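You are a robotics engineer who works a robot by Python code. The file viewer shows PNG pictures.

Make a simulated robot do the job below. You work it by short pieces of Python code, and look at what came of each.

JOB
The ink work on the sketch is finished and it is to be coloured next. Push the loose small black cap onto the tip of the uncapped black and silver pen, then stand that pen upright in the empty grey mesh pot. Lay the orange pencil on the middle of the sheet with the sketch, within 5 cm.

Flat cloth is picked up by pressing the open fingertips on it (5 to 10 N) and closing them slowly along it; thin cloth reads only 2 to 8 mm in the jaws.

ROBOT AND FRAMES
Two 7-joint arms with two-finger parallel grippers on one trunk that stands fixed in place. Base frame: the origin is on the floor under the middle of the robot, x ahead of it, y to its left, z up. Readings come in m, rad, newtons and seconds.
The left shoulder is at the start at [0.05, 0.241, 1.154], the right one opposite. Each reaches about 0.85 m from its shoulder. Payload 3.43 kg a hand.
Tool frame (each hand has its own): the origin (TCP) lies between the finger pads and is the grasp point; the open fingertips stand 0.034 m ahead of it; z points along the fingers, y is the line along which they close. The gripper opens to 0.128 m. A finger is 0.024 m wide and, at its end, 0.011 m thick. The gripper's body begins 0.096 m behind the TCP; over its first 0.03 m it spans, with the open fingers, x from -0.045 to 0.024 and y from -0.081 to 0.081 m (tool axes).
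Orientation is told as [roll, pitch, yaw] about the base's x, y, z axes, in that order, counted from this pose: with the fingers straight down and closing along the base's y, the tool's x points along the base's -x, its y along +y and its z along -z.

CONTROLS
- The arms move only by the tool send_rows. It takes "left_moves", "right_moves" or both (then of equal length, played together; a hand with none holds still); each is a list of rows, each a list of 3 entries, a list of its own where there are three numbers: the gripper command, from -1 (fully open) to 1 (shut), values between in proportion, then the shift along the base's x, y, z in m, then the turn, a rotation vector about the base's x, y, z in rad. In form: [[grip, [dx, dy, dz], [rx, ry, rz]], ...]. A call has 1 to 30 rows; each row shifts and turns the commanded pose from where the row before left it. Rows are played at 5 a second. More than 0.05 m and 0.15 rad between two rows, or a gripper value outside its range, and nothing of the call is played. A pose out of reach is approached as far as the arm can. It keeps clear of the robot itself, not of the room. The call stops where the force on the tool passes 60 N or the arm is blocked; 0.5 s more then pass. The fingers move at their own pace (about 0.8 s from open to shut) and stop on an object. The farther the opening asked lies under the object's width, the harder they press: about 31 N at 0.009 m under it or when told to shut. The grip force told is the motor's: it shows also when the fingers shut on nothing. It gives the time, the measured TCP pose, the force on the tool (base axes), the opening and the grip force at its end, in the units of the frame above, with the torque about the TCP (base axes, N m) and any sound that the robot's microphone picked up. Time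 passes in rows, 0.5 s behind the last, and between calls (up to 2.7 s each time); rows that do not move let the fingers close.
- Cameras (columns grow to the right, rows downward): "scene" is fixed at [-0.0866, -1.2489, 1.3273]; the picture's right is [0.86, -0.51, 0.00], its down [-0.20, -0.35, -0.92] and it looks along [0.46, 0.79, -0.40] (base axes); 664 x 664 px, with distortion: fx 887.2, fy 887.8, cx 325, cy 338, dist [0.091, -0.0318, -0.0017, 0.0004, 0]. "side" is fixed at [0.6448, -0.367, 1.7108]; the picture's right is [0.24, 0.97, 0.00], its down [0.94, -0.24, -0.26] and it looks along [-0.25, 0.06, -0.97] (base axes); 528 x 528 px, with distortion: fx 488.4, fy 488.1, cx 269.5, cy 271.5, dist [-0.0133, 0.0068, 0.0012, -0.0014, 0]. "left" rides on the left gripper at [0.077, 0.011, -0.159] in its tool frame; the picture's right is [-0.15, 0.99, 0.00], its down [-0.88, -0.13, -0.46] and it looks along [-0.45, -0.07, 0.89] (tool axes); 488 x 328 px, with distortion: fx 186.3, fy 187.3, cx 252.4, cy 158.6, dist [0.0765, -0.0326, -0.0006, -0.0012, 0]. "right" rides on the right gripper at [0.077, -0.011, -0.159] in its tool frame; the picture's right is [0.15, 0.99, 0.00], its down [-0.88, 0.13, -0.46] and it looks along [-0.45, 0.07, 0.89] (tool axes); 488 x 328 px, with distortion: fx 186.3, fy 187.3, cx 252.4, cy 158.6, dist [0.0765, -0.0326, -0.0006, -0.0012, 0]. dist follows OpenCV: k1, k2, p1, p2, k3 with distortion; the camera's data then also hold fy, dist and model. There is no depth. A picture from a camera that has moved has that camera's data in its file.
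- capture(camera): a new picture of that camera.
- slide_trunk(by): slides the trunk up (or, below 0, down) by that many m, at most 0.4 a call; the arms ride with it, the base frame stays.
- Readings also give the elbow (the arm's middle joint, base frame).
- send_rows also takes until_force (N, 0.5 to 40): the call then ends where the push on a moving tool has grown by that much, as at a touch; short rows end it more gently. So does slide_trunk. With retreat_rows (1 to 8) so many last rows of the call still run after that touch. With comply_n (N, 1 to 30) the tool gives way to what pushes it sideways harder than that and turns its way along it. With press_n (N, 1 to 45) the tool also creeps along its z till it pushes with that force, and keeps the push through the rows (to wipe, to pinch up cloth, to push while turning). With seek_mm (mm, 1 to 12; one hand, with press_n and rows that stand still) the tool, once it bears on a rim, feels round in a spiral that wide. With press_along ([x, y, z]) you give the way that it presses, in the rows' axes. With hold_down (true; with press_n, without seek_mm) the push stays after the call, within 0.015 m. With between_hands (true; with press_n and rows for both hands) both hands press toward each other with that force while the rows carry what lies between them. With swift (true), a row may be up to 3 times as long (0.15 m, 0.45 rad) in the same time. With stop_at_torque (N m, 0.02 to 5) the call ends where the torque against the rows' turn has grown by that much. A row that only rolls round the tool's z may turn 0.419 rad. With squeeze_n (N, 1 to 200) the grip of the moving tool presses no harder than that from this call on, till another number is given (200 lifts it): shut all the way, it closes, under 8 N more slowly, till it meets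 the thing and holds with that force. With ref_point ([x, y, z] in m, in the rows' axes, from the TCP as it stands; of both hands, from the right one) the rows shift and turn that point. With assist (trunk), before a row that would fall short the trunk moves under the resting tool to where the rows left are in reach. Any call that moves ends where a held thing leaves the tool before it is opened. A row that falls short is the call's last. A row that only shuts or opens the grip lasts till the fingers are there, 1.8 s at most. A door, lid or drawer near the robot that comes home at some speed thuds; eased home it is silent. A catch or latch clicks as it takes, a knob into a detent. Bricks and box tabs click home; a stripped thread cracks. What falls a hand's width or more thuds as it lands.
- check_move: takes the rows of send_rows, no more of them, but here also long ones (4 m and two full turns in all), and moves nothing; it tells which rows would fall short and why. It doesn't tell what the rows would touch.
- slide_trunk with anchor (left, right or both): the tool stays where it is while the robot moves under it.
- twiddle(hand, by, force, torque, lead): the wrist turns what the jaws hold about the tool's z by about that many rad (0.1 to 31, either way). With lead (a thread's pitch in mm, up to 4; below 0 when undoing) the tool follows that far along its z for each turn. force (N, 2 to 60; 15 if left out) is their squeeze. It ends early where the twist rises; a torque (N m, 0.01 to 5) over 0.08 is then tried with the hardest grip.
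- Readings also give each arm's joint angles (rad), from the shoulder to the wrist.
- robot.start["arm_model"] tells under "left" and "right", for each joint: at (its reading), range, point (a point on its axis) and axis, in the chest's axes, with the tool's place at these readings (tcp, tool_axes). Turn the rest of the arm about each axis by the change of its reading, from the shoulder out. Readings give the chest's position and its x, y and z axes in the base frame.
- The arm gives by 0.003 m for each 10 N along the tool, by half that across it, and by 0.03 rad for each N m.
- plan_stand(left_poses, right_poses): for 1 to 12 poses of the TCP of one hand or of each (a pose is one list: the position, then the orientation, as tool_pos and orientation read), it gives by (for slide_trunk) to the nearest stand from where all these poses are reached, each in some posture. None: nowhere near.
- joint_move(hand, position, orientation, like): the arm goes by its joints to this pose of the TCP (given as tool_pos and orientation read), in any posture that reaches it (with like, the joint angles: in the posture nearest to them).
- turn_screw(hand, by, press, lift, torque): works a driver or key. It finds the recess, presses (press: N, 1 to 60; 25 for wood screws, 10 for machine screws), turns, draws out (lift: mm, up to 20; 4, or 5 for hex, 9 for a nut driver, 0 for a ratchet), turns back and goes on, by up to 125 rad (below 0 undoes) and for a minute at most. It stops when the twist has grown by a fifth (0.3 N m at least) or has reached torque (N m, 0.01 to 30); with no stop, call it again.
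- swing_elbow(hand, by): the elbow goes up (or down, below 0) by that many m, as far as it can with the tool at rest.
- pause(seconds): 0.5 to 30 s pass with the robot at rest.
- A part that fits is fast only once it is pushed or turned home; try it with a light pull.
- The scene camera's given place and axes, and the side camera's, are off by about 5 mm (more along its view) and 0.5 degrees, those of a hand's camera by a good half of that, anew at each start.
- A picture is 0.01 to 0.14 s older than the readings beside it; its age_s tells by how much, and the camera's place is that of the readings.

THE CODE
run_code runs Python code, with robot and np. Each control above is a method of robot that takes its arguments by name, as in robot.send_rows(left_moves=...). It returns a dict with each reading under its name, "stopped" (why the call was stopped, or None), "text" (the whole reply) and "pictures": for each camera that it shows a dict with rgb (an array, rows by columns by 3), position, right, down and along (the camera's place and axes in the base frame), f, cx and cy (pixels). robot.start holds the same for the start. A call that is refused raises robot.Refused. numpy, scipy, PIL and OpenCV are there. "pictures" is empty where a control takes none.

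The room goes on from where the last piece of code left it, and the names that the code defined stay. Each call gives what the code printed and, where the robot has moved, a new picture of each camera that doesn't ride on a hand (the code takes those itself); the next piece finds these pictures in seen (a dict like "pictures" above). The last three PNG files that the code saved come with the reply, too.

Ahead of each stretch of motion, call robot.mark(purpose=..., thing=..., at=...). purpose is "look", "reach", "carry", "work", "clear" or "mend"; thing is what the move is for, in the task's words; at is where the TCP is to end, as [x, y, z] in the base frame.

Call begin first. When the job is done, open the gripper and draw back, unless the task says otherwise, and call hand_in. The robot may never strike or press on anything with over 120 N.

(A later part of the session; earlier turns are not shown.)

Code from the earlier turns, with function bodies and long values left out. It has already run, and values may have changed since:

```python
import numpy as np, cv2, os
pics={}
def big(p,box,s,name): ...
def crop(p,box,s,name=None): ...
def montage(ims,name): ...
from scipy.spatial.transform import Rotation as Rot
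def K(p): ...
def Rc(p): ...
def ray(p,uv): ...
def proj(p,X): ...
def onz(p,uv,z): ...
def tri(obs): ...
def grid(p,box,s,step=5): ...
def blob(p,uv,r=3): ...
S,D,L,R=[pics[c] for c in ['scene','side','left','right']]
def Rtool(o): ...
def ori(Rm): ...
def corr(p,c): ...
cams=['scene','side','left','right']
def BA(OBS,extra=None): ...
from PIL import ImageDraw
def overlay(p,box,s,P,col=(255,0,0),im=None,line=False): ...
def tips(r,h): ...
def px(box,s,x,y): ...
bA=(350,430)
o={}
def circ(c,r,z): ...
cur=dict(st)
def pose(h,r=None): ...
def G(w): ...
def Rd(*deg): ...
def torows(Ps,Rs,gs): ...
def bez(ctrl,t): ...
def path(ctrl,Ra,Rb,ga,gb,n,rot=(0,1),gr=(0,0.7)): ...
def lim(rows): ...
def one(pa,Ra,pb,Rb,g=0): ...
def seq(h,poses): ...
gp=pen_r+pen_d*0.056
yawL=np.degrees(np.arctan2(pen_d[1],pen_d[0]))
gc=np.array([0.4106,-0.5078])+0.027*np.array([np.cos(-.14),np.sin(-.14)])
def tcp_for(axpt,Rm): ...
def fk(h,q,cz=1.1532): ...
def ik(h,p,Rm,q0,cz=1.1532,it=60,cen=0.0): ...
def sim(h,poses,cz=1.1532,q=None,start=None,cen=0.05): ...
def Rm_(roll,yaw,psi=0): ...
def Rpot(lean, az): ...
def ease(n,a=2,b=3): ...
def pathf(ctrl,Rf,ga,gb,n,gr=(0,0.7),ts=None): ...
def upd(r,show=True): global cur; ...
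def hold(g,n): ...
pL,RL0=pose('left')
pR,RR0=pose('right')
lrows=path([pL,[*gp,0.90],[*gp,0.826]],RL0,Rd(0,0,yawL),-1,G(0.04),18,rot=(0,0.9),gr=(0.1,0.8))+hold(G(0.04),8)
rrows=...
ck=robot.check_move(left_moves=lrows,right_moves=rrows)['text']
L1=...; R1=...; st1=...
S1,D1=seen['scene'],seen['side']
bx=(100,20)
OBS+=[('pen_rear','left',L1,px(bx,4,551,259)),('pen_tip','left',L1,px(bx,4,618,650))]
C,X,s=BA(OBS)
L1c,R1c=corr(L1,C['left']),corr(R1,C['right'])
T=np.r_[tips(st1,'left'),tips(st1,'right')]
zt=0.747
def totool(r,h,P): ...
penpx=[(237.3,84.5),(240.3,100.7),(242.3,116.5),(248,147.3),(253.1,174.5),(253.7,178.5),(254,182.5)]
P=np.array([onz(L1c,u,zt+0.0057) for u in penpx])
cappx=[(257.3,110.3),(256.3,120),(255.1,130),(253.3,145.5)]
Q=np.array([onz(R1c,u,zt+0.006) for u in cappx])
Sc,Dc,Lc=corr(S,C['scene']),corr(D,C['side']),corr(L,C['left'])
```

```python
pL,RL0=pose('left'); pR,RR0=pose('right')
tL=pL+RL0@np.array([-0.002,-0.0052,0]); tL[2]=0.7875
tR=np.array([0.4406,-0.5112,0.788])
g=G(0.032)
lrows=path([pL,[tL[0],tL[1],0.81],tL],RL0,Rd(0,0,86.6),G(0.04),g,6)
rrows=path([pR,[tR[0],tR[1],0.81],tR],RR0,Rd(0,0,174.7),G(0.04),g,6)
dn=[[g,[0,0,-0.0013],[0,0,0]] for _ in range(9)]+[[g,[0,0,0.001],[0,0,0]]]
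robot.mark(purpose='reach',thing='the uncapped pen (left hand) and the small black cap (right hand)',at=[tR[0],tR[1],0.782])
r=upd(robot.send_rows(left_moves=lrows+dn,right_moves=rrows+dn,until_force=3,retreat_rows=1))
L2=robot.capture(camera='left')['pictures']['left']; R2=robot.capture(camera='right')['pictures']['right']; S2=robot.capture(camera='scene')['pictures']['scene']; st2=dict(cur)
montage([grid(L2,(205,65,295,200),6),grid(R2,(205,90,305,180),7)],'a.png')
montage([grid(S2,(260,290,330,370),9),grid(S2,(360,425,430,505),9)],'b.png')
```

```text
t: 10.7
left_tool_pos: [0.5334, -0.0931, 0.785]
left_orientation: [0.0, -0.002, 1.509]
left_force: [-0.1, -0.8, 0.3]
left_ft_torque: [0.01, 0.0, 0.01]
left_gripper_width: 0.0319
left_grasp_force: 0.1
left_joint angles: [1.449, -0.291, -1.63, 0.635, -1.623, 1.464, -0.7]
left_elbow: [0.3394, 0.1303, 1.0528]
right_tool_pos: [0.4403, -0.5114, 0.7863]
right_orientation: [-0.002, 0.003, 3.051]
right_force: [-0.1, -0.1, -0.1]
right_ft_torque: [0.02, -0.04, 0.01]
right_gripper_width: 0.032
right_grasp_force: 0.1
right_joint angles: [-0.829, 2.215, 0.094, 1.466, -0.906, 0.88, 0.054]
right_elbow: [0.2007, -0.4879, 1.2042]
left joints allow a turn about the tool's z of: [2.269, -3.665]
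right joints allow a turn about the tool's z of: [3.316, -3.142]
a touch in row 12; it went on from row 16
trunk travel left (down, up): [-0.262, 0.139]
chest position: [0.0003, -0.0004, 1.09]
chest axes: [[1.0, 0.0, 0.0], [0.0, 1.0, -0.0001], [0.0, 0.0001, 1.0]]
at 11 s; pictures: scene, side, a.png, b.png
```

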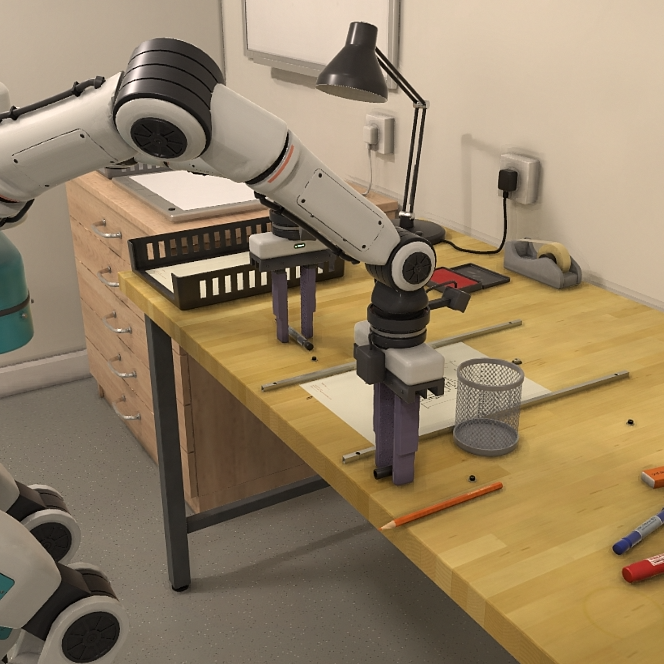

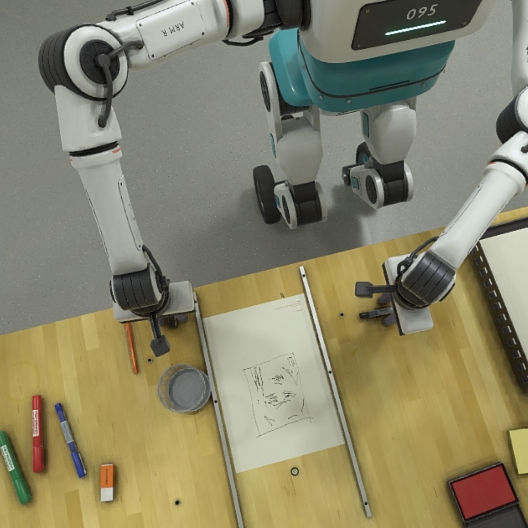

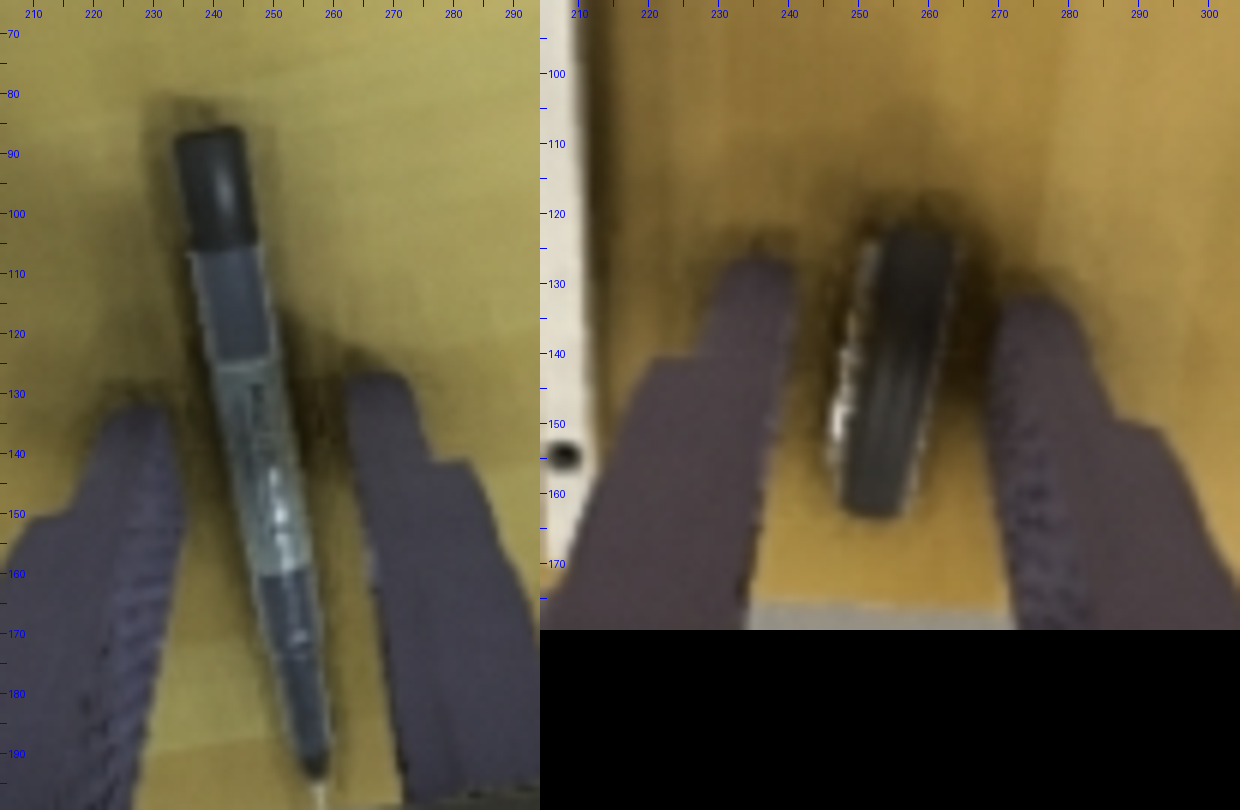

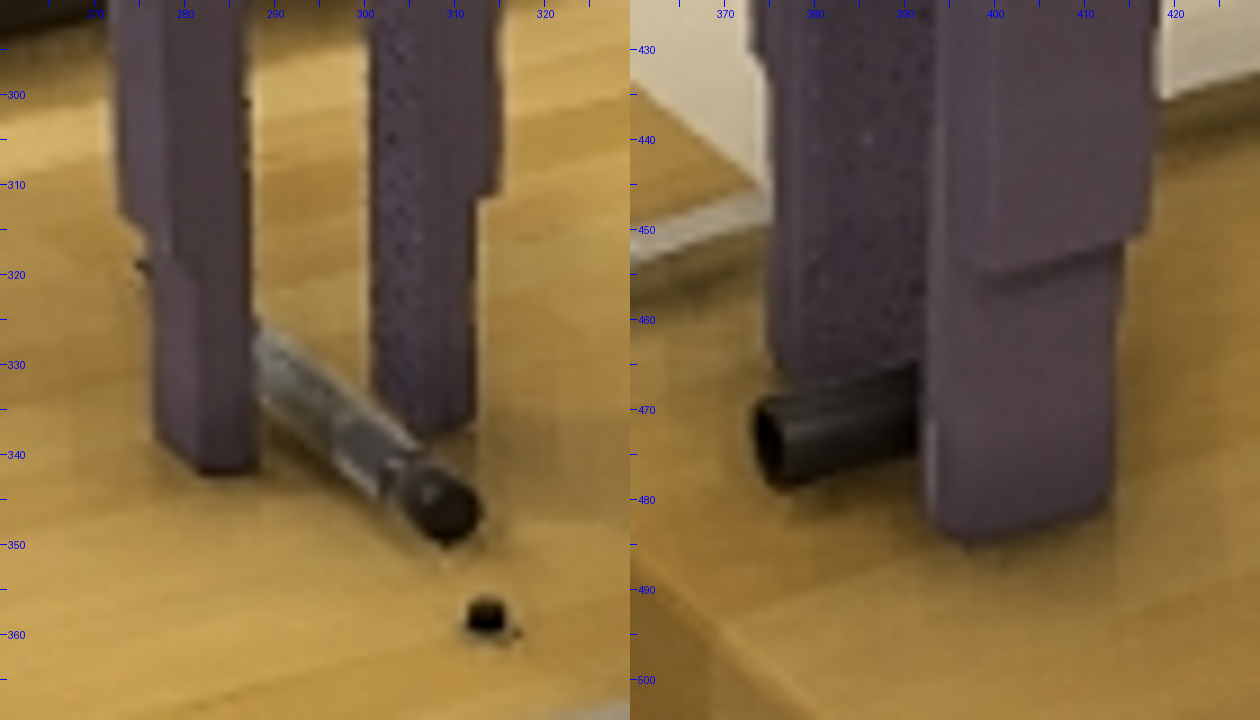

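```python
zt=0.750
gs=[G(0.024),G(0.018),G(0.013),G(0.008),1,1]
lrows=[[g,[0,0,0],[0,0,0]] for g in gs]
rrows=[[g,[0,0,-0.0006 if i==0 else 0],[0,0,0]] for i,g in enumerate(gs)]
r=upd(robot.send_rows(left_moves=lrows,right_moves=rrows))
L3=robot.capture(camera='left')['pictures']['left']; R3=robot.capture(camera='right')['pictures']['right']; S3=robot.capture(camera='scene')['pictures']['scene']; st3=dict(cur)
montage([grid(L3,(205,65,295,210),6),grid(R3,(205,90,305,180),7)],'a.png')
montage([grid(S3,(260,290,330,370),9),grid(S3,(360,425,430,505),9)],'b.png')
```

```text
t: 13.1
left_tool_pos: [0.5331, -0.0936, 0.7851]
left_orientation: [0.0, -0.002, 1.509]
left_force: [-0.6, -0.3, 1.6]
left_mean force: [-0.11, 0.08, 0.0]
left_ft_torque: [-0.03, 0.01, -0.06]
left_gripper_width: 0.0105
left_grasp_force: 28.6
left_joint angles: [1.449, -0.291, -1.63, 0.635, -1.623, 1.464, -0.698]
left_elbow: [0.3394, 0.1303, 1.0528]
right_tool_pos: [0.4411, -0.5117, 0.7844]
right_orientation: [-0.002, 0.003, 3.051]
right_force: [-0.8, 0.5, 0.5]
right_mean force: [-0.09, -0.13, -0.16]
right_ft_torque: [-0.03, 0.04, 0.03]
right_gripper_width: 0.0133
right_grasp_force: 18.8
right_joint angles: [-0.833, 2.215, 0.094, 1.466, -0.906, 0.876, 0.054]
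right_elbow: [0.2037, -0.4865, 1.2032]
left joints allow a turn about the tool's z of: [2.269, -3.665]
right joints allow a turn about the tool's z of: [3.316, -3.142]
trunk travel left (down, up): [-0.262, 0.139]
chest position: [0.0003, -0.0005, 1.09]
chest axes: [[1.0, 0.0, 0.0], [0.0, 1.0, 0.0], [0.0, 0.0, 1.0]]
at 13 s; pictures: scene, side, a.png, b.png
```

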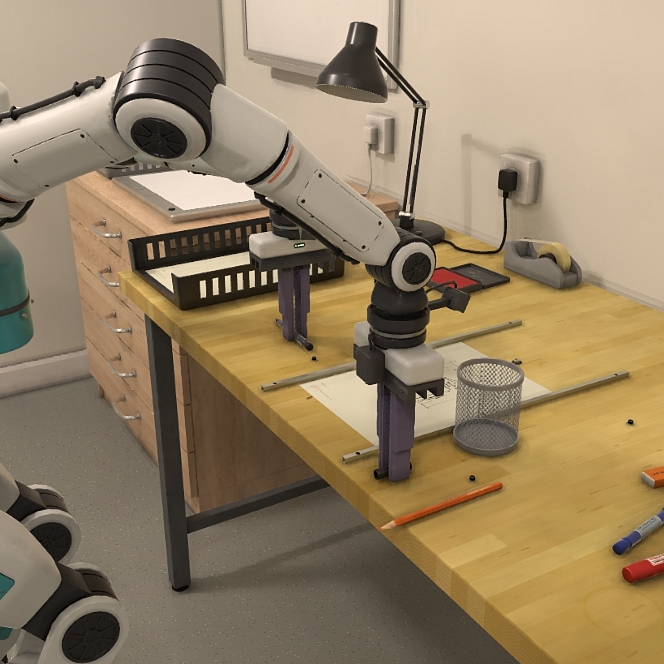

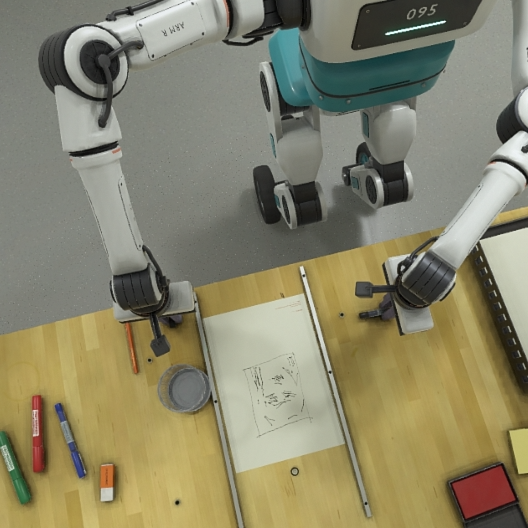

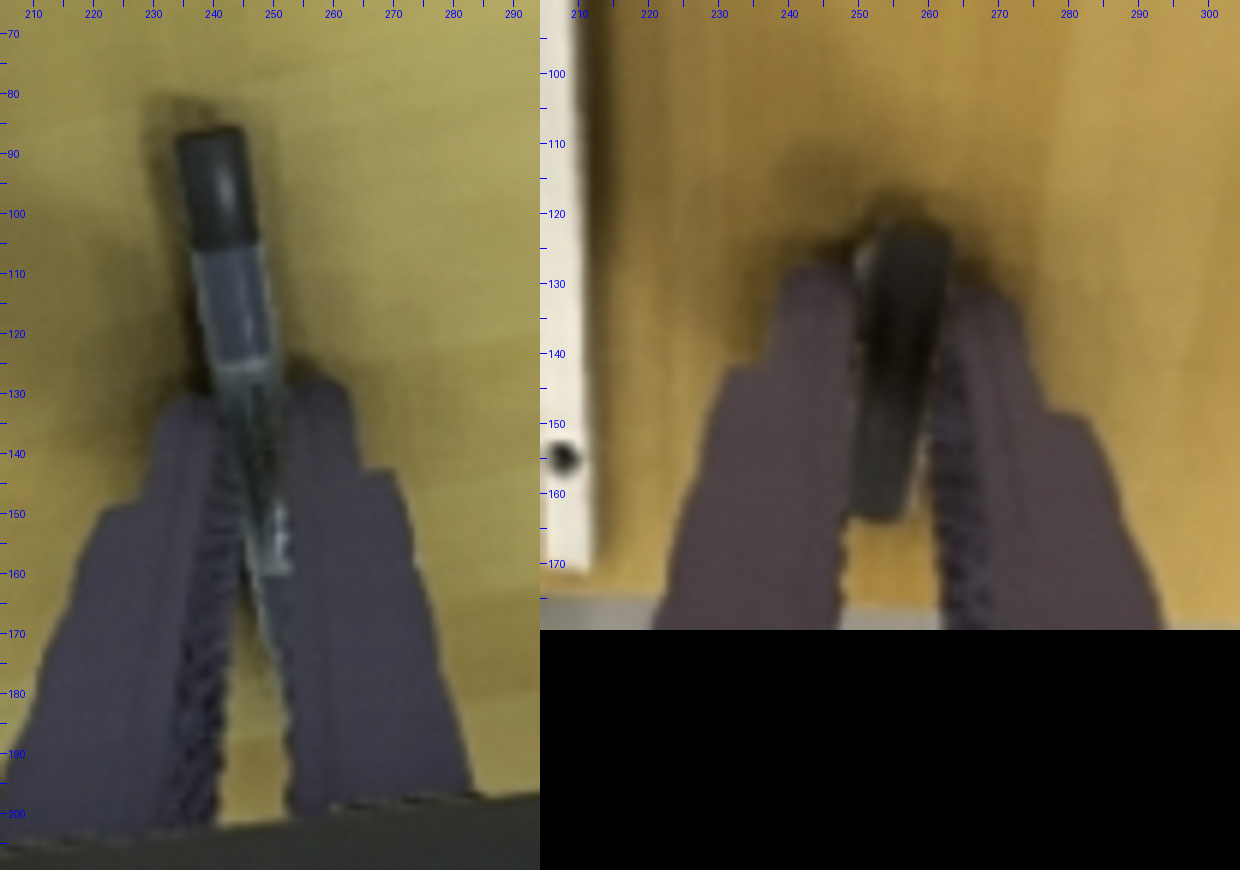

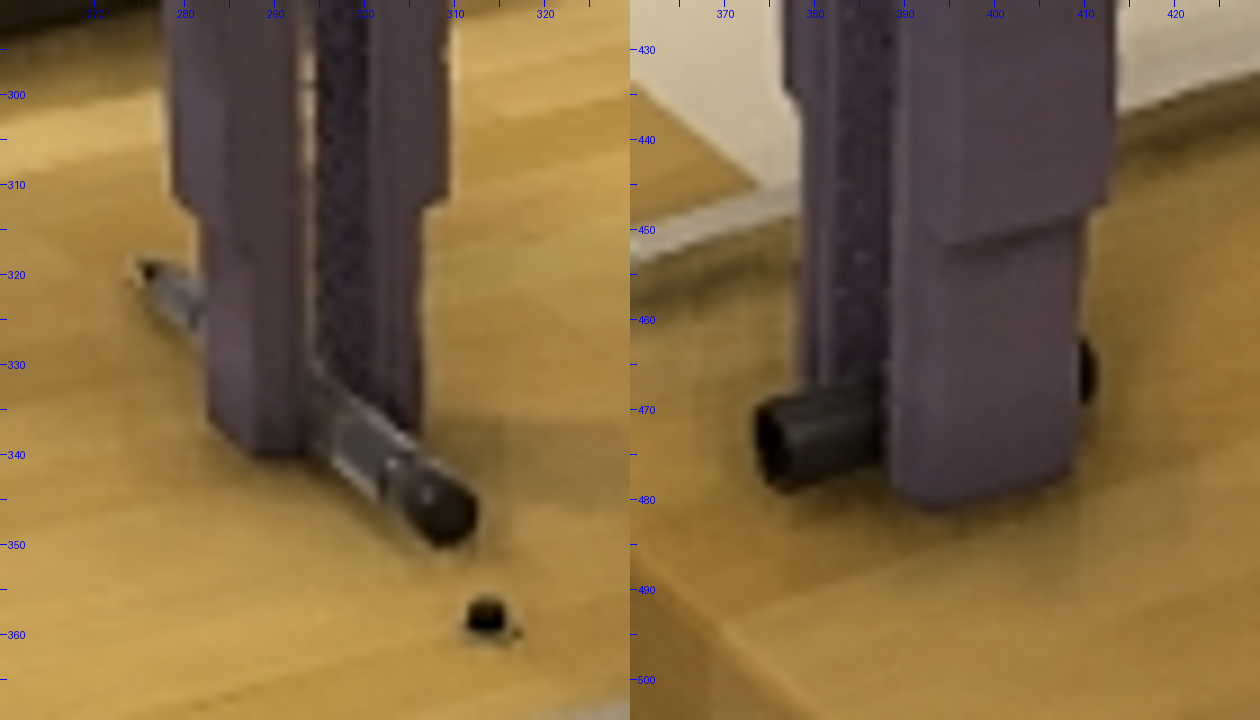

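```python
tipL=np.array([-0.081,0,0.0293]); mouthR=np.array([-0.026,0.001,0.029])
M=np.array([0.485,-0.32,0.90]); gap=0.011
rl,rr=-40,43
RL=Rm_(rl,0); RR=Rm_(rr,180)
eL=M-[gap,0,0]-RL@tipL; eR=M-RR@mouthR
pL,RL0=pose('left'); pR,RR0=pose('right')
n=20; ts=ease(n,3,4)
sm=lambda t,a,b: (lambda u:u*u*(3-2*u)*0.5+0.5*u)(np.clip((t-a)/(b-a),0,1))
yl0=np.degrees(cur['left_orientation'][2]); yr0=np.degrees(cur['right_orientation'][2])-180
fL=lambda t:Rm_(rl*sm(t,0.15,0.95),0,yl0*(1-sm(t,0.04,0.92)))
fR=lambda t:Rm_(rr*sm(t,0.15,0.95),180,yr0*(1-sm(t,0.1,0.9)))
cL=[pL,pL+[0,0,0.11],eL+[-0.025,0.02,0],eL]; cR=[pR,pR+[0,0,0.13],eR+[0.03,-0.02,0.0],eR]
PL=[bez(cL,t) for t in ts]; PR=[bez(cR,t) for t in ts]
RLs=[RL0]+[fL(t) for t in ts[1:]]; RRs=[RR0]+[fR(t) for t in ts[1:]]
for i in range(0,n+1,2): print(i,(PL[i]+RLs[i]@tipL).round(3),(PR[i]+RRs[i]@mouthR).round(3))
lrows=torows(PL,RLs,[1]*(n+1)); rrows=torows(PR,RRs,[1]*(n+1))
print(lim(lrows),lim(rrows))
ck=robot.check_move(left_moves=lrows+[[1,[0.0,0,0],[0,0,0]]],right_moves=rrows+[[1,[-0.055,0,0],[0,0,0]]])['text']; print(ck)
if 'every row' in ck and lim(lrows)[1]<=0.15:
    robot.mark(purpose='carry',thing='the cap and the pen, to meet tip to mouth',at=eR.round(4).tolist())
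    upd(robot.send_rows(left_moves=lrows,right_moves=rrows))
    def snap():
        out={}
        for c in cams:
            r=robot.capture(camera=c); out[c]=r['pictures'][c]
        upd(r,False); out['st']=dict(cur); return out
    A=snap()
    def around(p,c,P,hw,hh,s):
        u=proj(corr(p,C[c]),P)[0].round().astype(int); return (int(u[0]-hw),int(u[1]-hh),int(u[0]+hw),int(u[1]+hh))
    def views(A,P):
        grid(A['scene'],around(A['scene'],'scene',P,75,50,8),8).save('a.png')
        grid(A['side'],around(A['side'],'side',P,45,55,8),9).save('b.png')
        montage([grid(A['left'],(205,65,295,210),6),grid(A['right'],(205,100,305,210),8)],'c.png')
    views(A,M-[0.03,0,0])
```

```text
0 [ 0.538 -0.013  0.756] [ 0.415 -0.51   0.755]
2 [ 0.537 -0.014  0.77 ] [ 0.416 -0.509  0.772]
4 [ 0.538 -0.026  0.8  ] [ 0.421 -0.501  0.806]
6 [ 0.536 -0.054  0.829] [ 0.433 -0.48   0.837]
8 [ 0.53  -0.097  0.851] [ 0.448 -0.452  0.859]
10 [ 0.519 -0.15   0.869] [ 0.464 -0.419  0.876]
12 [ 0.503 -0.208  0.882] [ 0.478 -0.387  0.887]
14 [ 0.486 -0.261  0.892] [ 0.487 -0.357  0.895]
16 [ 0.473 -0.302  0.898] [ 0.491 -0.334  0.899]
18 [ 0.472 -0.317  0.9  ] [ 0.488 -0.323  0.9  ]
20 [ 0.474 -0.32   0.9  ] [ 0.485 -0.32   0.9  ]
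(np.float64(0.0239), np.float64(0.145)) (np.float64(0.0198), np.float64(0.071))
every row is in reach
t: 17.4
left_tool_pos: [0.3937, -0.3016, 0.9224]
left_orientation: [-0.698, 0.0, 0.005]
left_force: [1.3, 0.7, -0.5]
left_ft_torque: [0.04, 0.01, 0.02]
left_gripper_width: 0.0105
left_grasp_force: 28.0
left_joint angles: [1.48, -0.251, -1.422, 1.236, -1.639, 1.007, -1.681]
left_elbow: [0.3441, 0.1438, 1.0686]
right_tool_pos: [0.5102, -0.3395, 0.922]
right_orientation: [-0.75, -0.005, 3.14]
right_force: [0.1, 0.2, -0.4]
right_ft_torque: [0.02, -0.03, 0.01]
right_gripper_width: 0.0133
right_grasp_force: 18.7
right_joint angles: [-1.0, 2.224, 0.555, 1.178, -0.25, 1.34, -0.232]
right_elbow: [0.2256, -0.4807, 1.1827]
left joints allow a turn about the tool's z of: [1.222, -4.712]
right joints allow a turn about the tool's z of: [3.491, -2.793]
trunk travel left (down, up): [-0.262, 0.139]
chest position: [0.0002, -0.0005, 1.09]
chest axes: [[1.0, 0.0, 0.0002], [0.0, 1.0, 0.0], [-0.0002, 0.0, 1.0]]
at 17 s; pictures: scene, side, a.png, b.png, c.png
```

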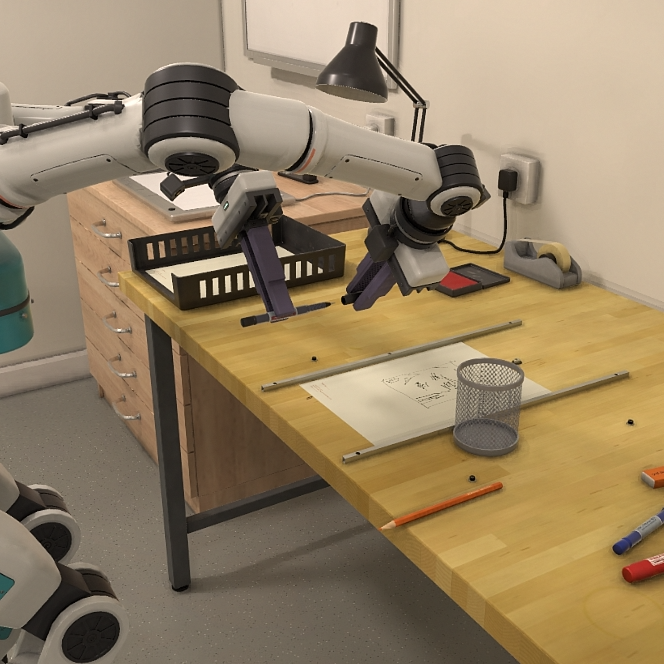

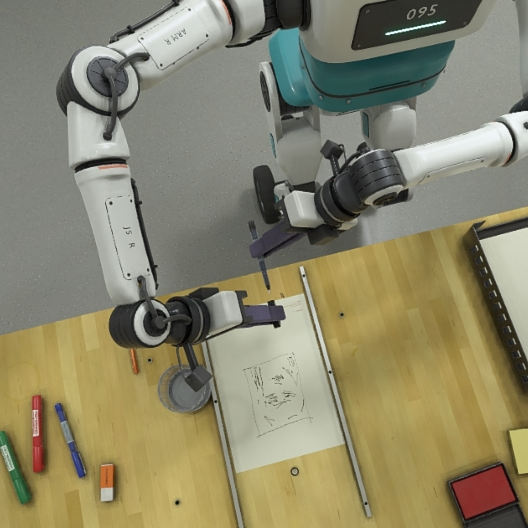

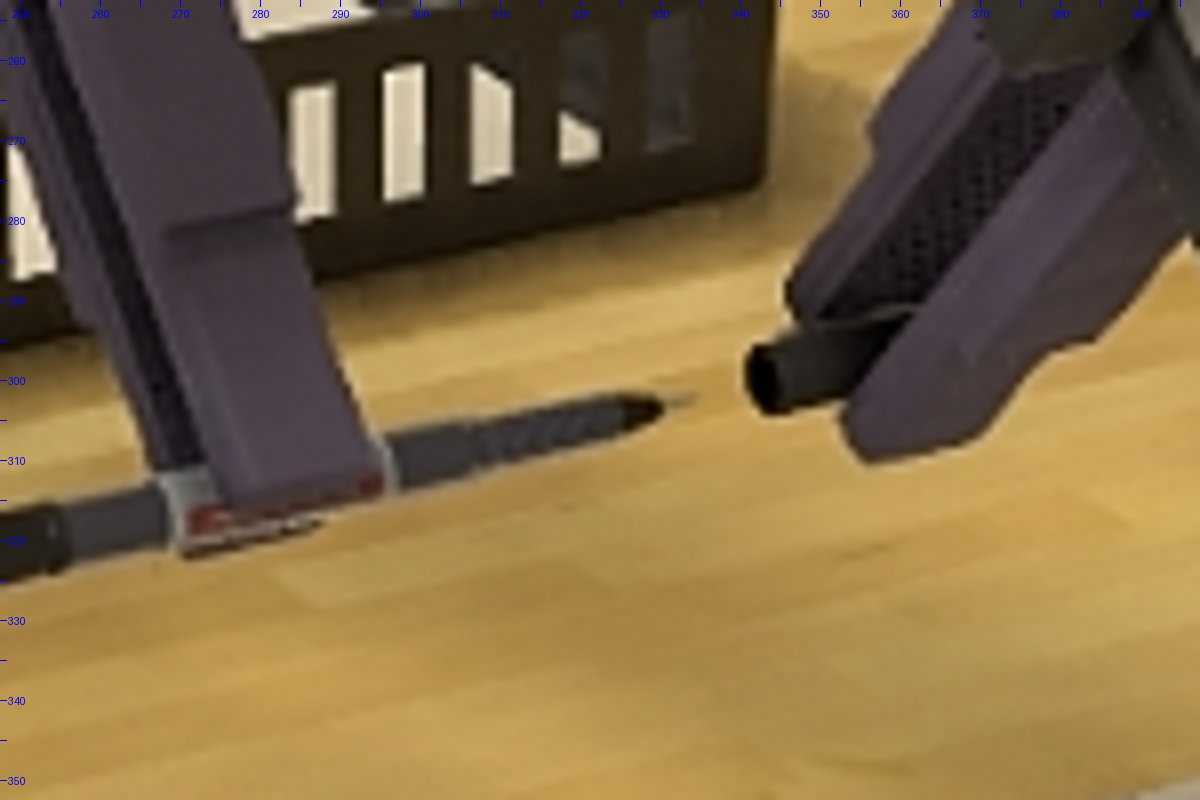

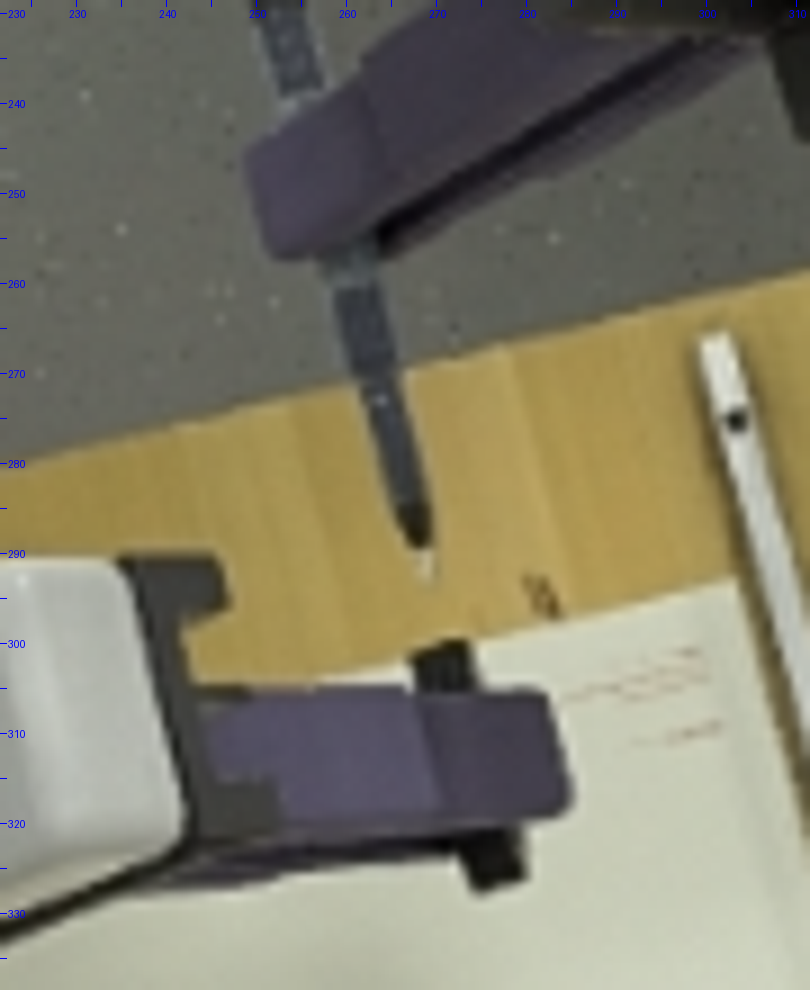

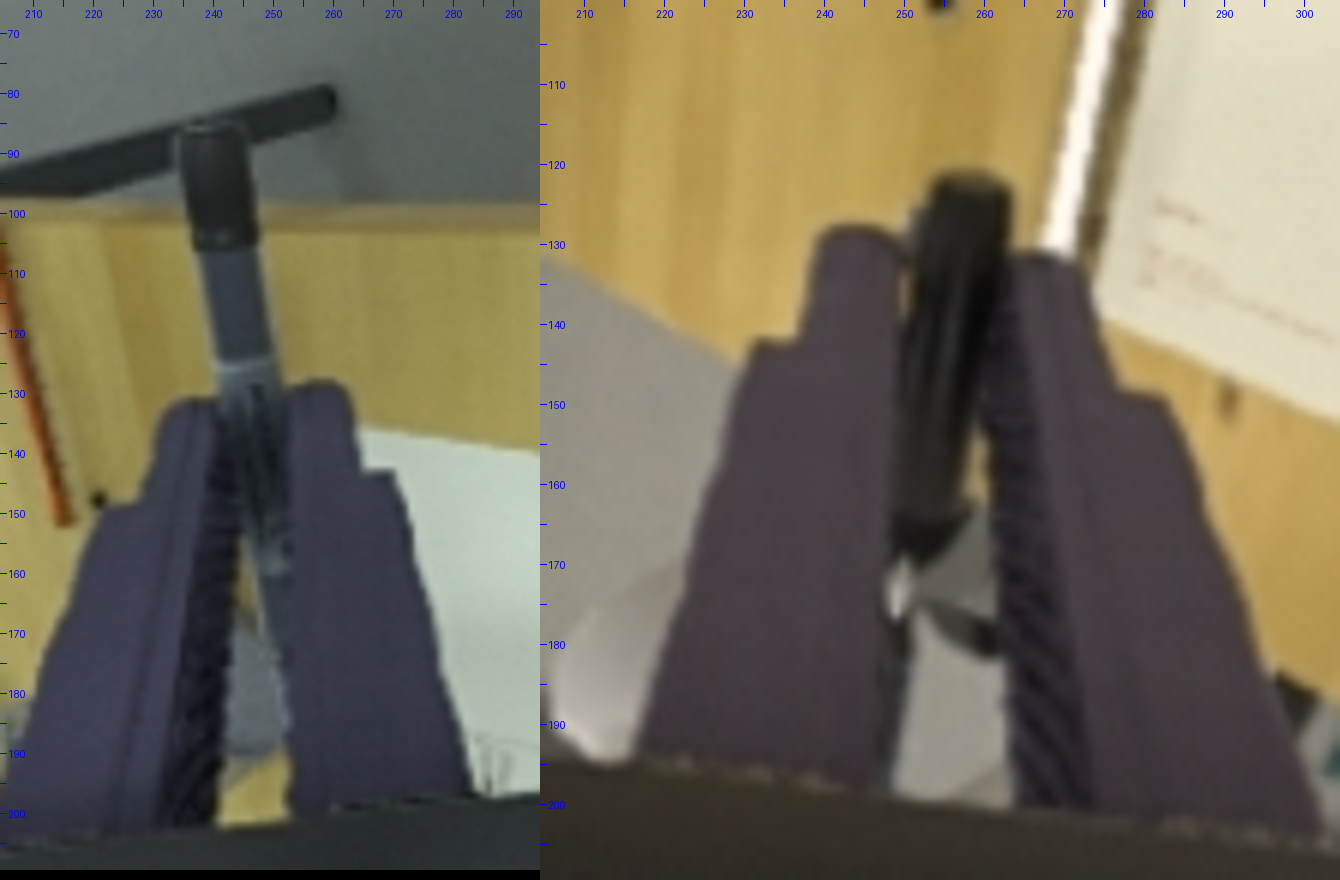

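```python
def avg(c,n=5):
    ps=[robot.capture(camera=c)['pictures'][c] for _ in range(n)]
    p=dict(ps[-1]); p['rgb']=np.mean([q['rgb'].astype(float) for q in ps],0).round().astype(np.uint8); return p
SA,DA=avg('scene'),avg('side')
from scipy.ndimage import map_coordinates as mc
def edges(p,a,d,hw,ch=0):
    # centre and width of a dark bar across direction d at a
    nrm=np.array([-d[1],d[0]]); s=np.linspace(-hw,hw,121); im=p['rgb'][:,:,ch].astype(float)
    v=np.mean([mc(im,[a[1]+k*d[1]+s*nrm[1],a[0]+k*d[0]+s*nrm[0]],order=3) for k in(-.7,0,.7)],0)
    g=np.gradient(v); i=np.argmin(g[:60]); j=60+np.argmax(g[60:])
    return a+nrm*(s[i]+s[j])/2, s[j]-s[i]
dS=np.array([83.,-17]); dS/=np.linalg.norm(dS); dD=np.array([15.,60]); dD/=np.linalg.norm(dD)
eS=[edges(SA,np.array([x,320.3-(x-251)*0.215]),dS,8) for x in (245,250,260,264,300,303,310,315,320,326)]
cS=[edges(SA,np.array([x,299.8-(x-343)*0.2]),dS,8) for x in (343.5,344.5,345.5)]
eD=[edges(DA,np.array([253.8+(y-235)*0.265,y]),dD,7,0) for y in (225,228,264,267,275,279,283,286)]
cD=[edges(DA,np.array([270.6+(y-302)*0.26,y]),dD,7) for y in (302,303,323.5,324.5,325.5)]
for nm,e in (('eS',eS),('cS',cS),('eD',eD),('cD',cD)): print(nm,[(u.round(2).tolist(),round(w,1)) for u,w in e])
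def fit(e):
    P=np.array([u for u,w in e]); m=P.mean(0); d=np.linalg.svd(P-m)[2][0]; return m,d
mS,aS=fit(eS); mD,aD=fit(eD)
cr=lambda a,b:a[0]*b[1]-a[1]*b[0]
aS*=np.sign(aS@dS); aD*=np.sign(aD@dD)
print('scene off px',[round(cr(aS,u-mS),2) for u,w in eS],[round(cr(aS,u-mS),2) for u,w in cS])
print('side off px',[round(cr(aD,u-mD),2) for u,w in eD],[round(cr(aD,u-mD),2) for u,w in cD])
SAc,DAc=corr(SA,C['scene']),corr(DA,C['side'])
def plane(p,m,a):
    o1,d1=ray(p,m-20*a);_,d2=ray(p,m+20*a); n=np.cross(d1,d2); return n/np.linalg.norm(n)
u=np.cross(plane(SAc,mS,aS),plane(DAc,mD,aD)); u/=np.linalg.norm(u); u*=np.sign(u[0]); print('pen dir',u.round(4))
im=grid(SA,(295,280,365,320),16); d=ImageDraw.Draw(im); f=lambda q,b,s:tuple((q-np.array(b)+0.5)*s)
d.line([f(mS,(295,280),16),f(mS+90*aS,(295,280),16)],fill=(255,0,0)); im.save('a.png')
im=grid(DA,(250,270,295,335),14); d=ImageDraw.Draw(im)
d.line([f(mD,(250,270),14),f(mD+90*aD,(250,270),14)],fill=(255,0,0)); im.save('b.png')
print(tri([(SAc,(330.3,303.2)),(DAc,(268,289))]),tri([(SAc,(343,299.7)),(DAc,(270.2,300.3))]),tri([(SAc,(334.5,302.3)),(DAc,(269,293.5))]),tri([(SAc,(306.5,308.4)),(DAc,(262.8,269.8))]))
```

```text
eS [([245.05, 321.85], np.float64(9.1)), ([250.01, 320.58], np.float64(8.9)), ([260.03, 318.5], np.float64(8.0)), ([264.01, 317.57], np.float64(7.9)), ([300.0, 309.76], np.float64(7.5)), ([302.99, 309.05], np.float64(7.3)), ([309.99, 307.55], np.float64(6.0)), ([314.99, 306.47], np.float64(6.0)), ([319.97, 305.33], np.float64(5.9)), ([325.97, 304.04], np.float64(5.1))]
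cS [([343.57, 300.03], np.float64(9.2)), ([344.58, 299.89], np.float64(9.3)), ([345.57, 299.63], np.float64(9.2))]
eD [([251.38, 224.94], np.float64(6.1)), ([252.23, 227.93], np.float64(6.2)), ([261.82, 263.92], np.float64(5.4)), ([262.51, 266.94], np.float64(5.6)), ([264.63, 274.94], np.float64(4.4)), ([265.74, 278.93], np.float64(4.3)), ([266.69, 282.96], np.float64(4.3)), ([267.54, 285.94], np.float64(4.0))]
cD [([270.66, 301.99], np.float64(7.1)), ([270.86, 303.0], np.float64(7.0)), ([276.36, 323.46], np.float64(7.6)), ([276.34, 324.53], np.float64(6.8)), ([276.71, 325.5], np.float64(6.5))]
scene off px [np.float64(0.09), np.float64(-0.09), np.float64(0.02), np.float64(-0.04), np.float64(0.03), np.float64(-0.02), np.float64(0.01), np.float64(0.02), np.float64(-0.02), np.float64(-0.0)] [np.float64(-0.16), np.float64(-0.08), np.float64(-0.13)]
side off px [np.float64(0.04), np.float64(-0.02), np.float64(-0.1), np.float64(0.02), np.float64(0.02), np.float64(-0.05), np.float64(0.07), np.float64(0.01)] [np.float64(1.1), np.float64(1.16), np.float64(1.07), np.float64(1.37), np.float64(1.26)]
pen dir [ 1.      0.0013 -0.0058]
(array([ 0.46487077, -0.32053869,  0.89834575]), [np.float64(0.0005582301253818203), np.float64(0.0005582301253818732)]) (array([ 0.48466931, -0.32153322,  0.89944607]), [np.float64(2.3083135099903333e-05), np.float64(2.3083135099903686e-05)]) (array([ 0.47225396, -0.32040501,  0.89788644]), [np.float64(0.00014822751252241322), np.float64(0.00014822751252241916)]) (array([ 0.429186  , -0.32052263,  0.89834115]), [np.float64(0.00010271232680389807), np.float64(0.0001027123268038422)])
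at 17 s; pictures: a.png, b.png
```

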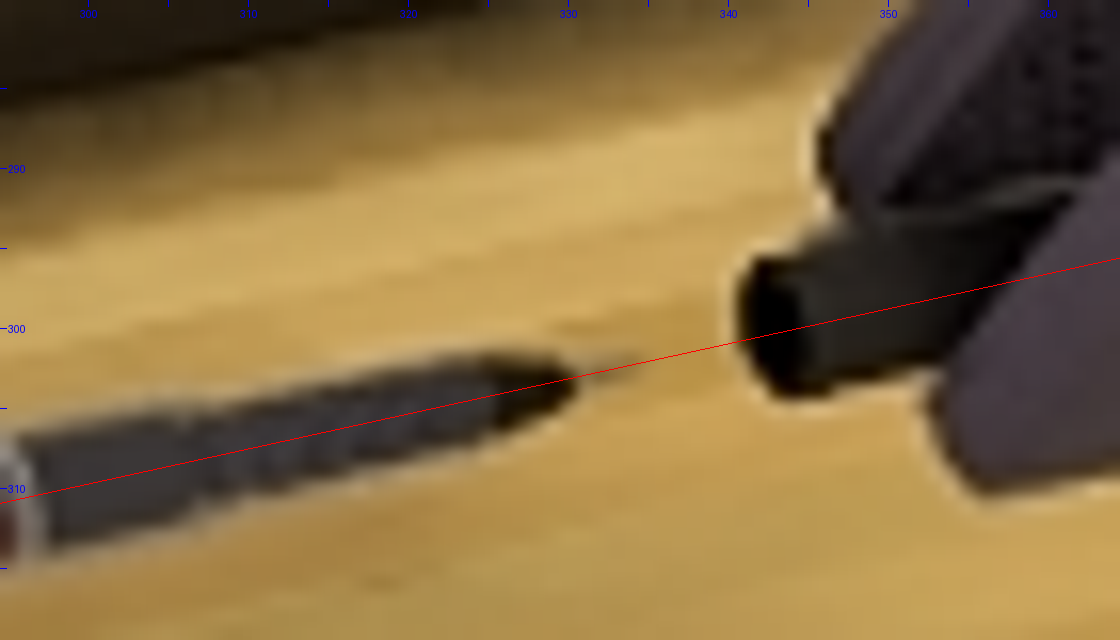

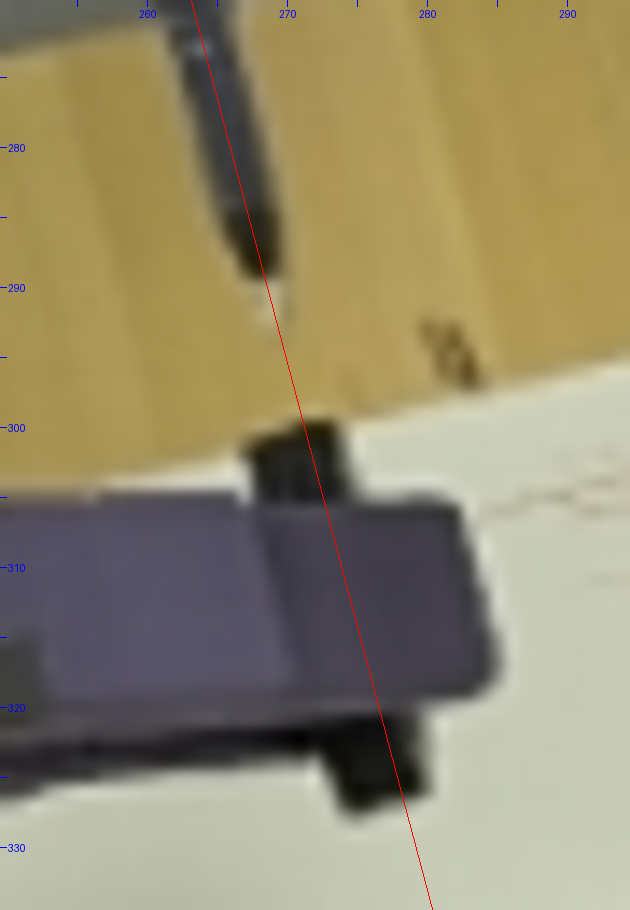

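```python
rows=[[1,[-0.003,0.0012,-0.0006],[0,0,0]],[1,[-0.004,0.0008,-0.0005],[0,0,0]]]+[[1,[-0.005,0,0],[0,0,0]] for _ in range(6)]+[[1,[-0.003,0,0],[0,0,0]] for _ in range(3)]+[[1,[-0.0015,0,0],[0,0,0]] for _ in range(7)]
print(np.sum([r[1] for r in rows],0))
pR,RR0=pose('right')
robot.mark(purpose='work',thing='push the cap onto the tip of the pen',at=(pR+[-0.056,0.002,-0.001]).round(4).tolist())
upd(robot.send_rows(right_moves=rows,until_force=6))
A2=snap(); views(A2,M-[0.04,0,0])
```

```text
[-0.0565  0.002  -0.0011]
t: 19.8
left_tool_pos: [0.3907, -0.3014, 0.9228]
left_orientation: [-0.697, 0.007, 0.001]
left_force: [0.2, 0.6, 0.1]
left_ft_torque: [0.05, 0.02, 0.06]
left_gripper_width: 0.0105
left_grasp_force: 28.3
left_joint angles: [1.48, -0.253, -1.422, 1.241, -1.635, 1.011, -1.677]
left_elbow: [0.3444, 0.1436, 1.0678]
right_tool_pos: [0.4783, -0.3371, 0.9206]
right_orientation: [-0.75, 0.0, -3.141]
right_force: [1.1, -1.6, -0.4]
right_ft_torque: [0.0, -0.04, 0.0]
right_gripper_width: 0.0133
right_grasp_force: 18.6
right_joint angles: [-0.878, 2.128, 0.494, 1.354, -0.318, 1.276, -0.194]
right_elbow: [0.1932, -0.496, 1.1869]
right joints allow a turn about the tool's z of: [3.665, -2.967]
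trunk travel left (down, up): [-0.262, 0.139]
chest position: [0.0002, -0.0005, 1.09]
chest axes: [[1.0, 0.0, 0.0002], [0.0, 1.0, 0.0001], [-0.0002, -0.0001, 1.0]]
stopped in row 9 (right hand): the force on the tool changed by as much as was asked; the commanded pose now lies on the row's line, as far along as the tool got
at 20 s; pictures: scene, side, a.png, b.png, c.png
```

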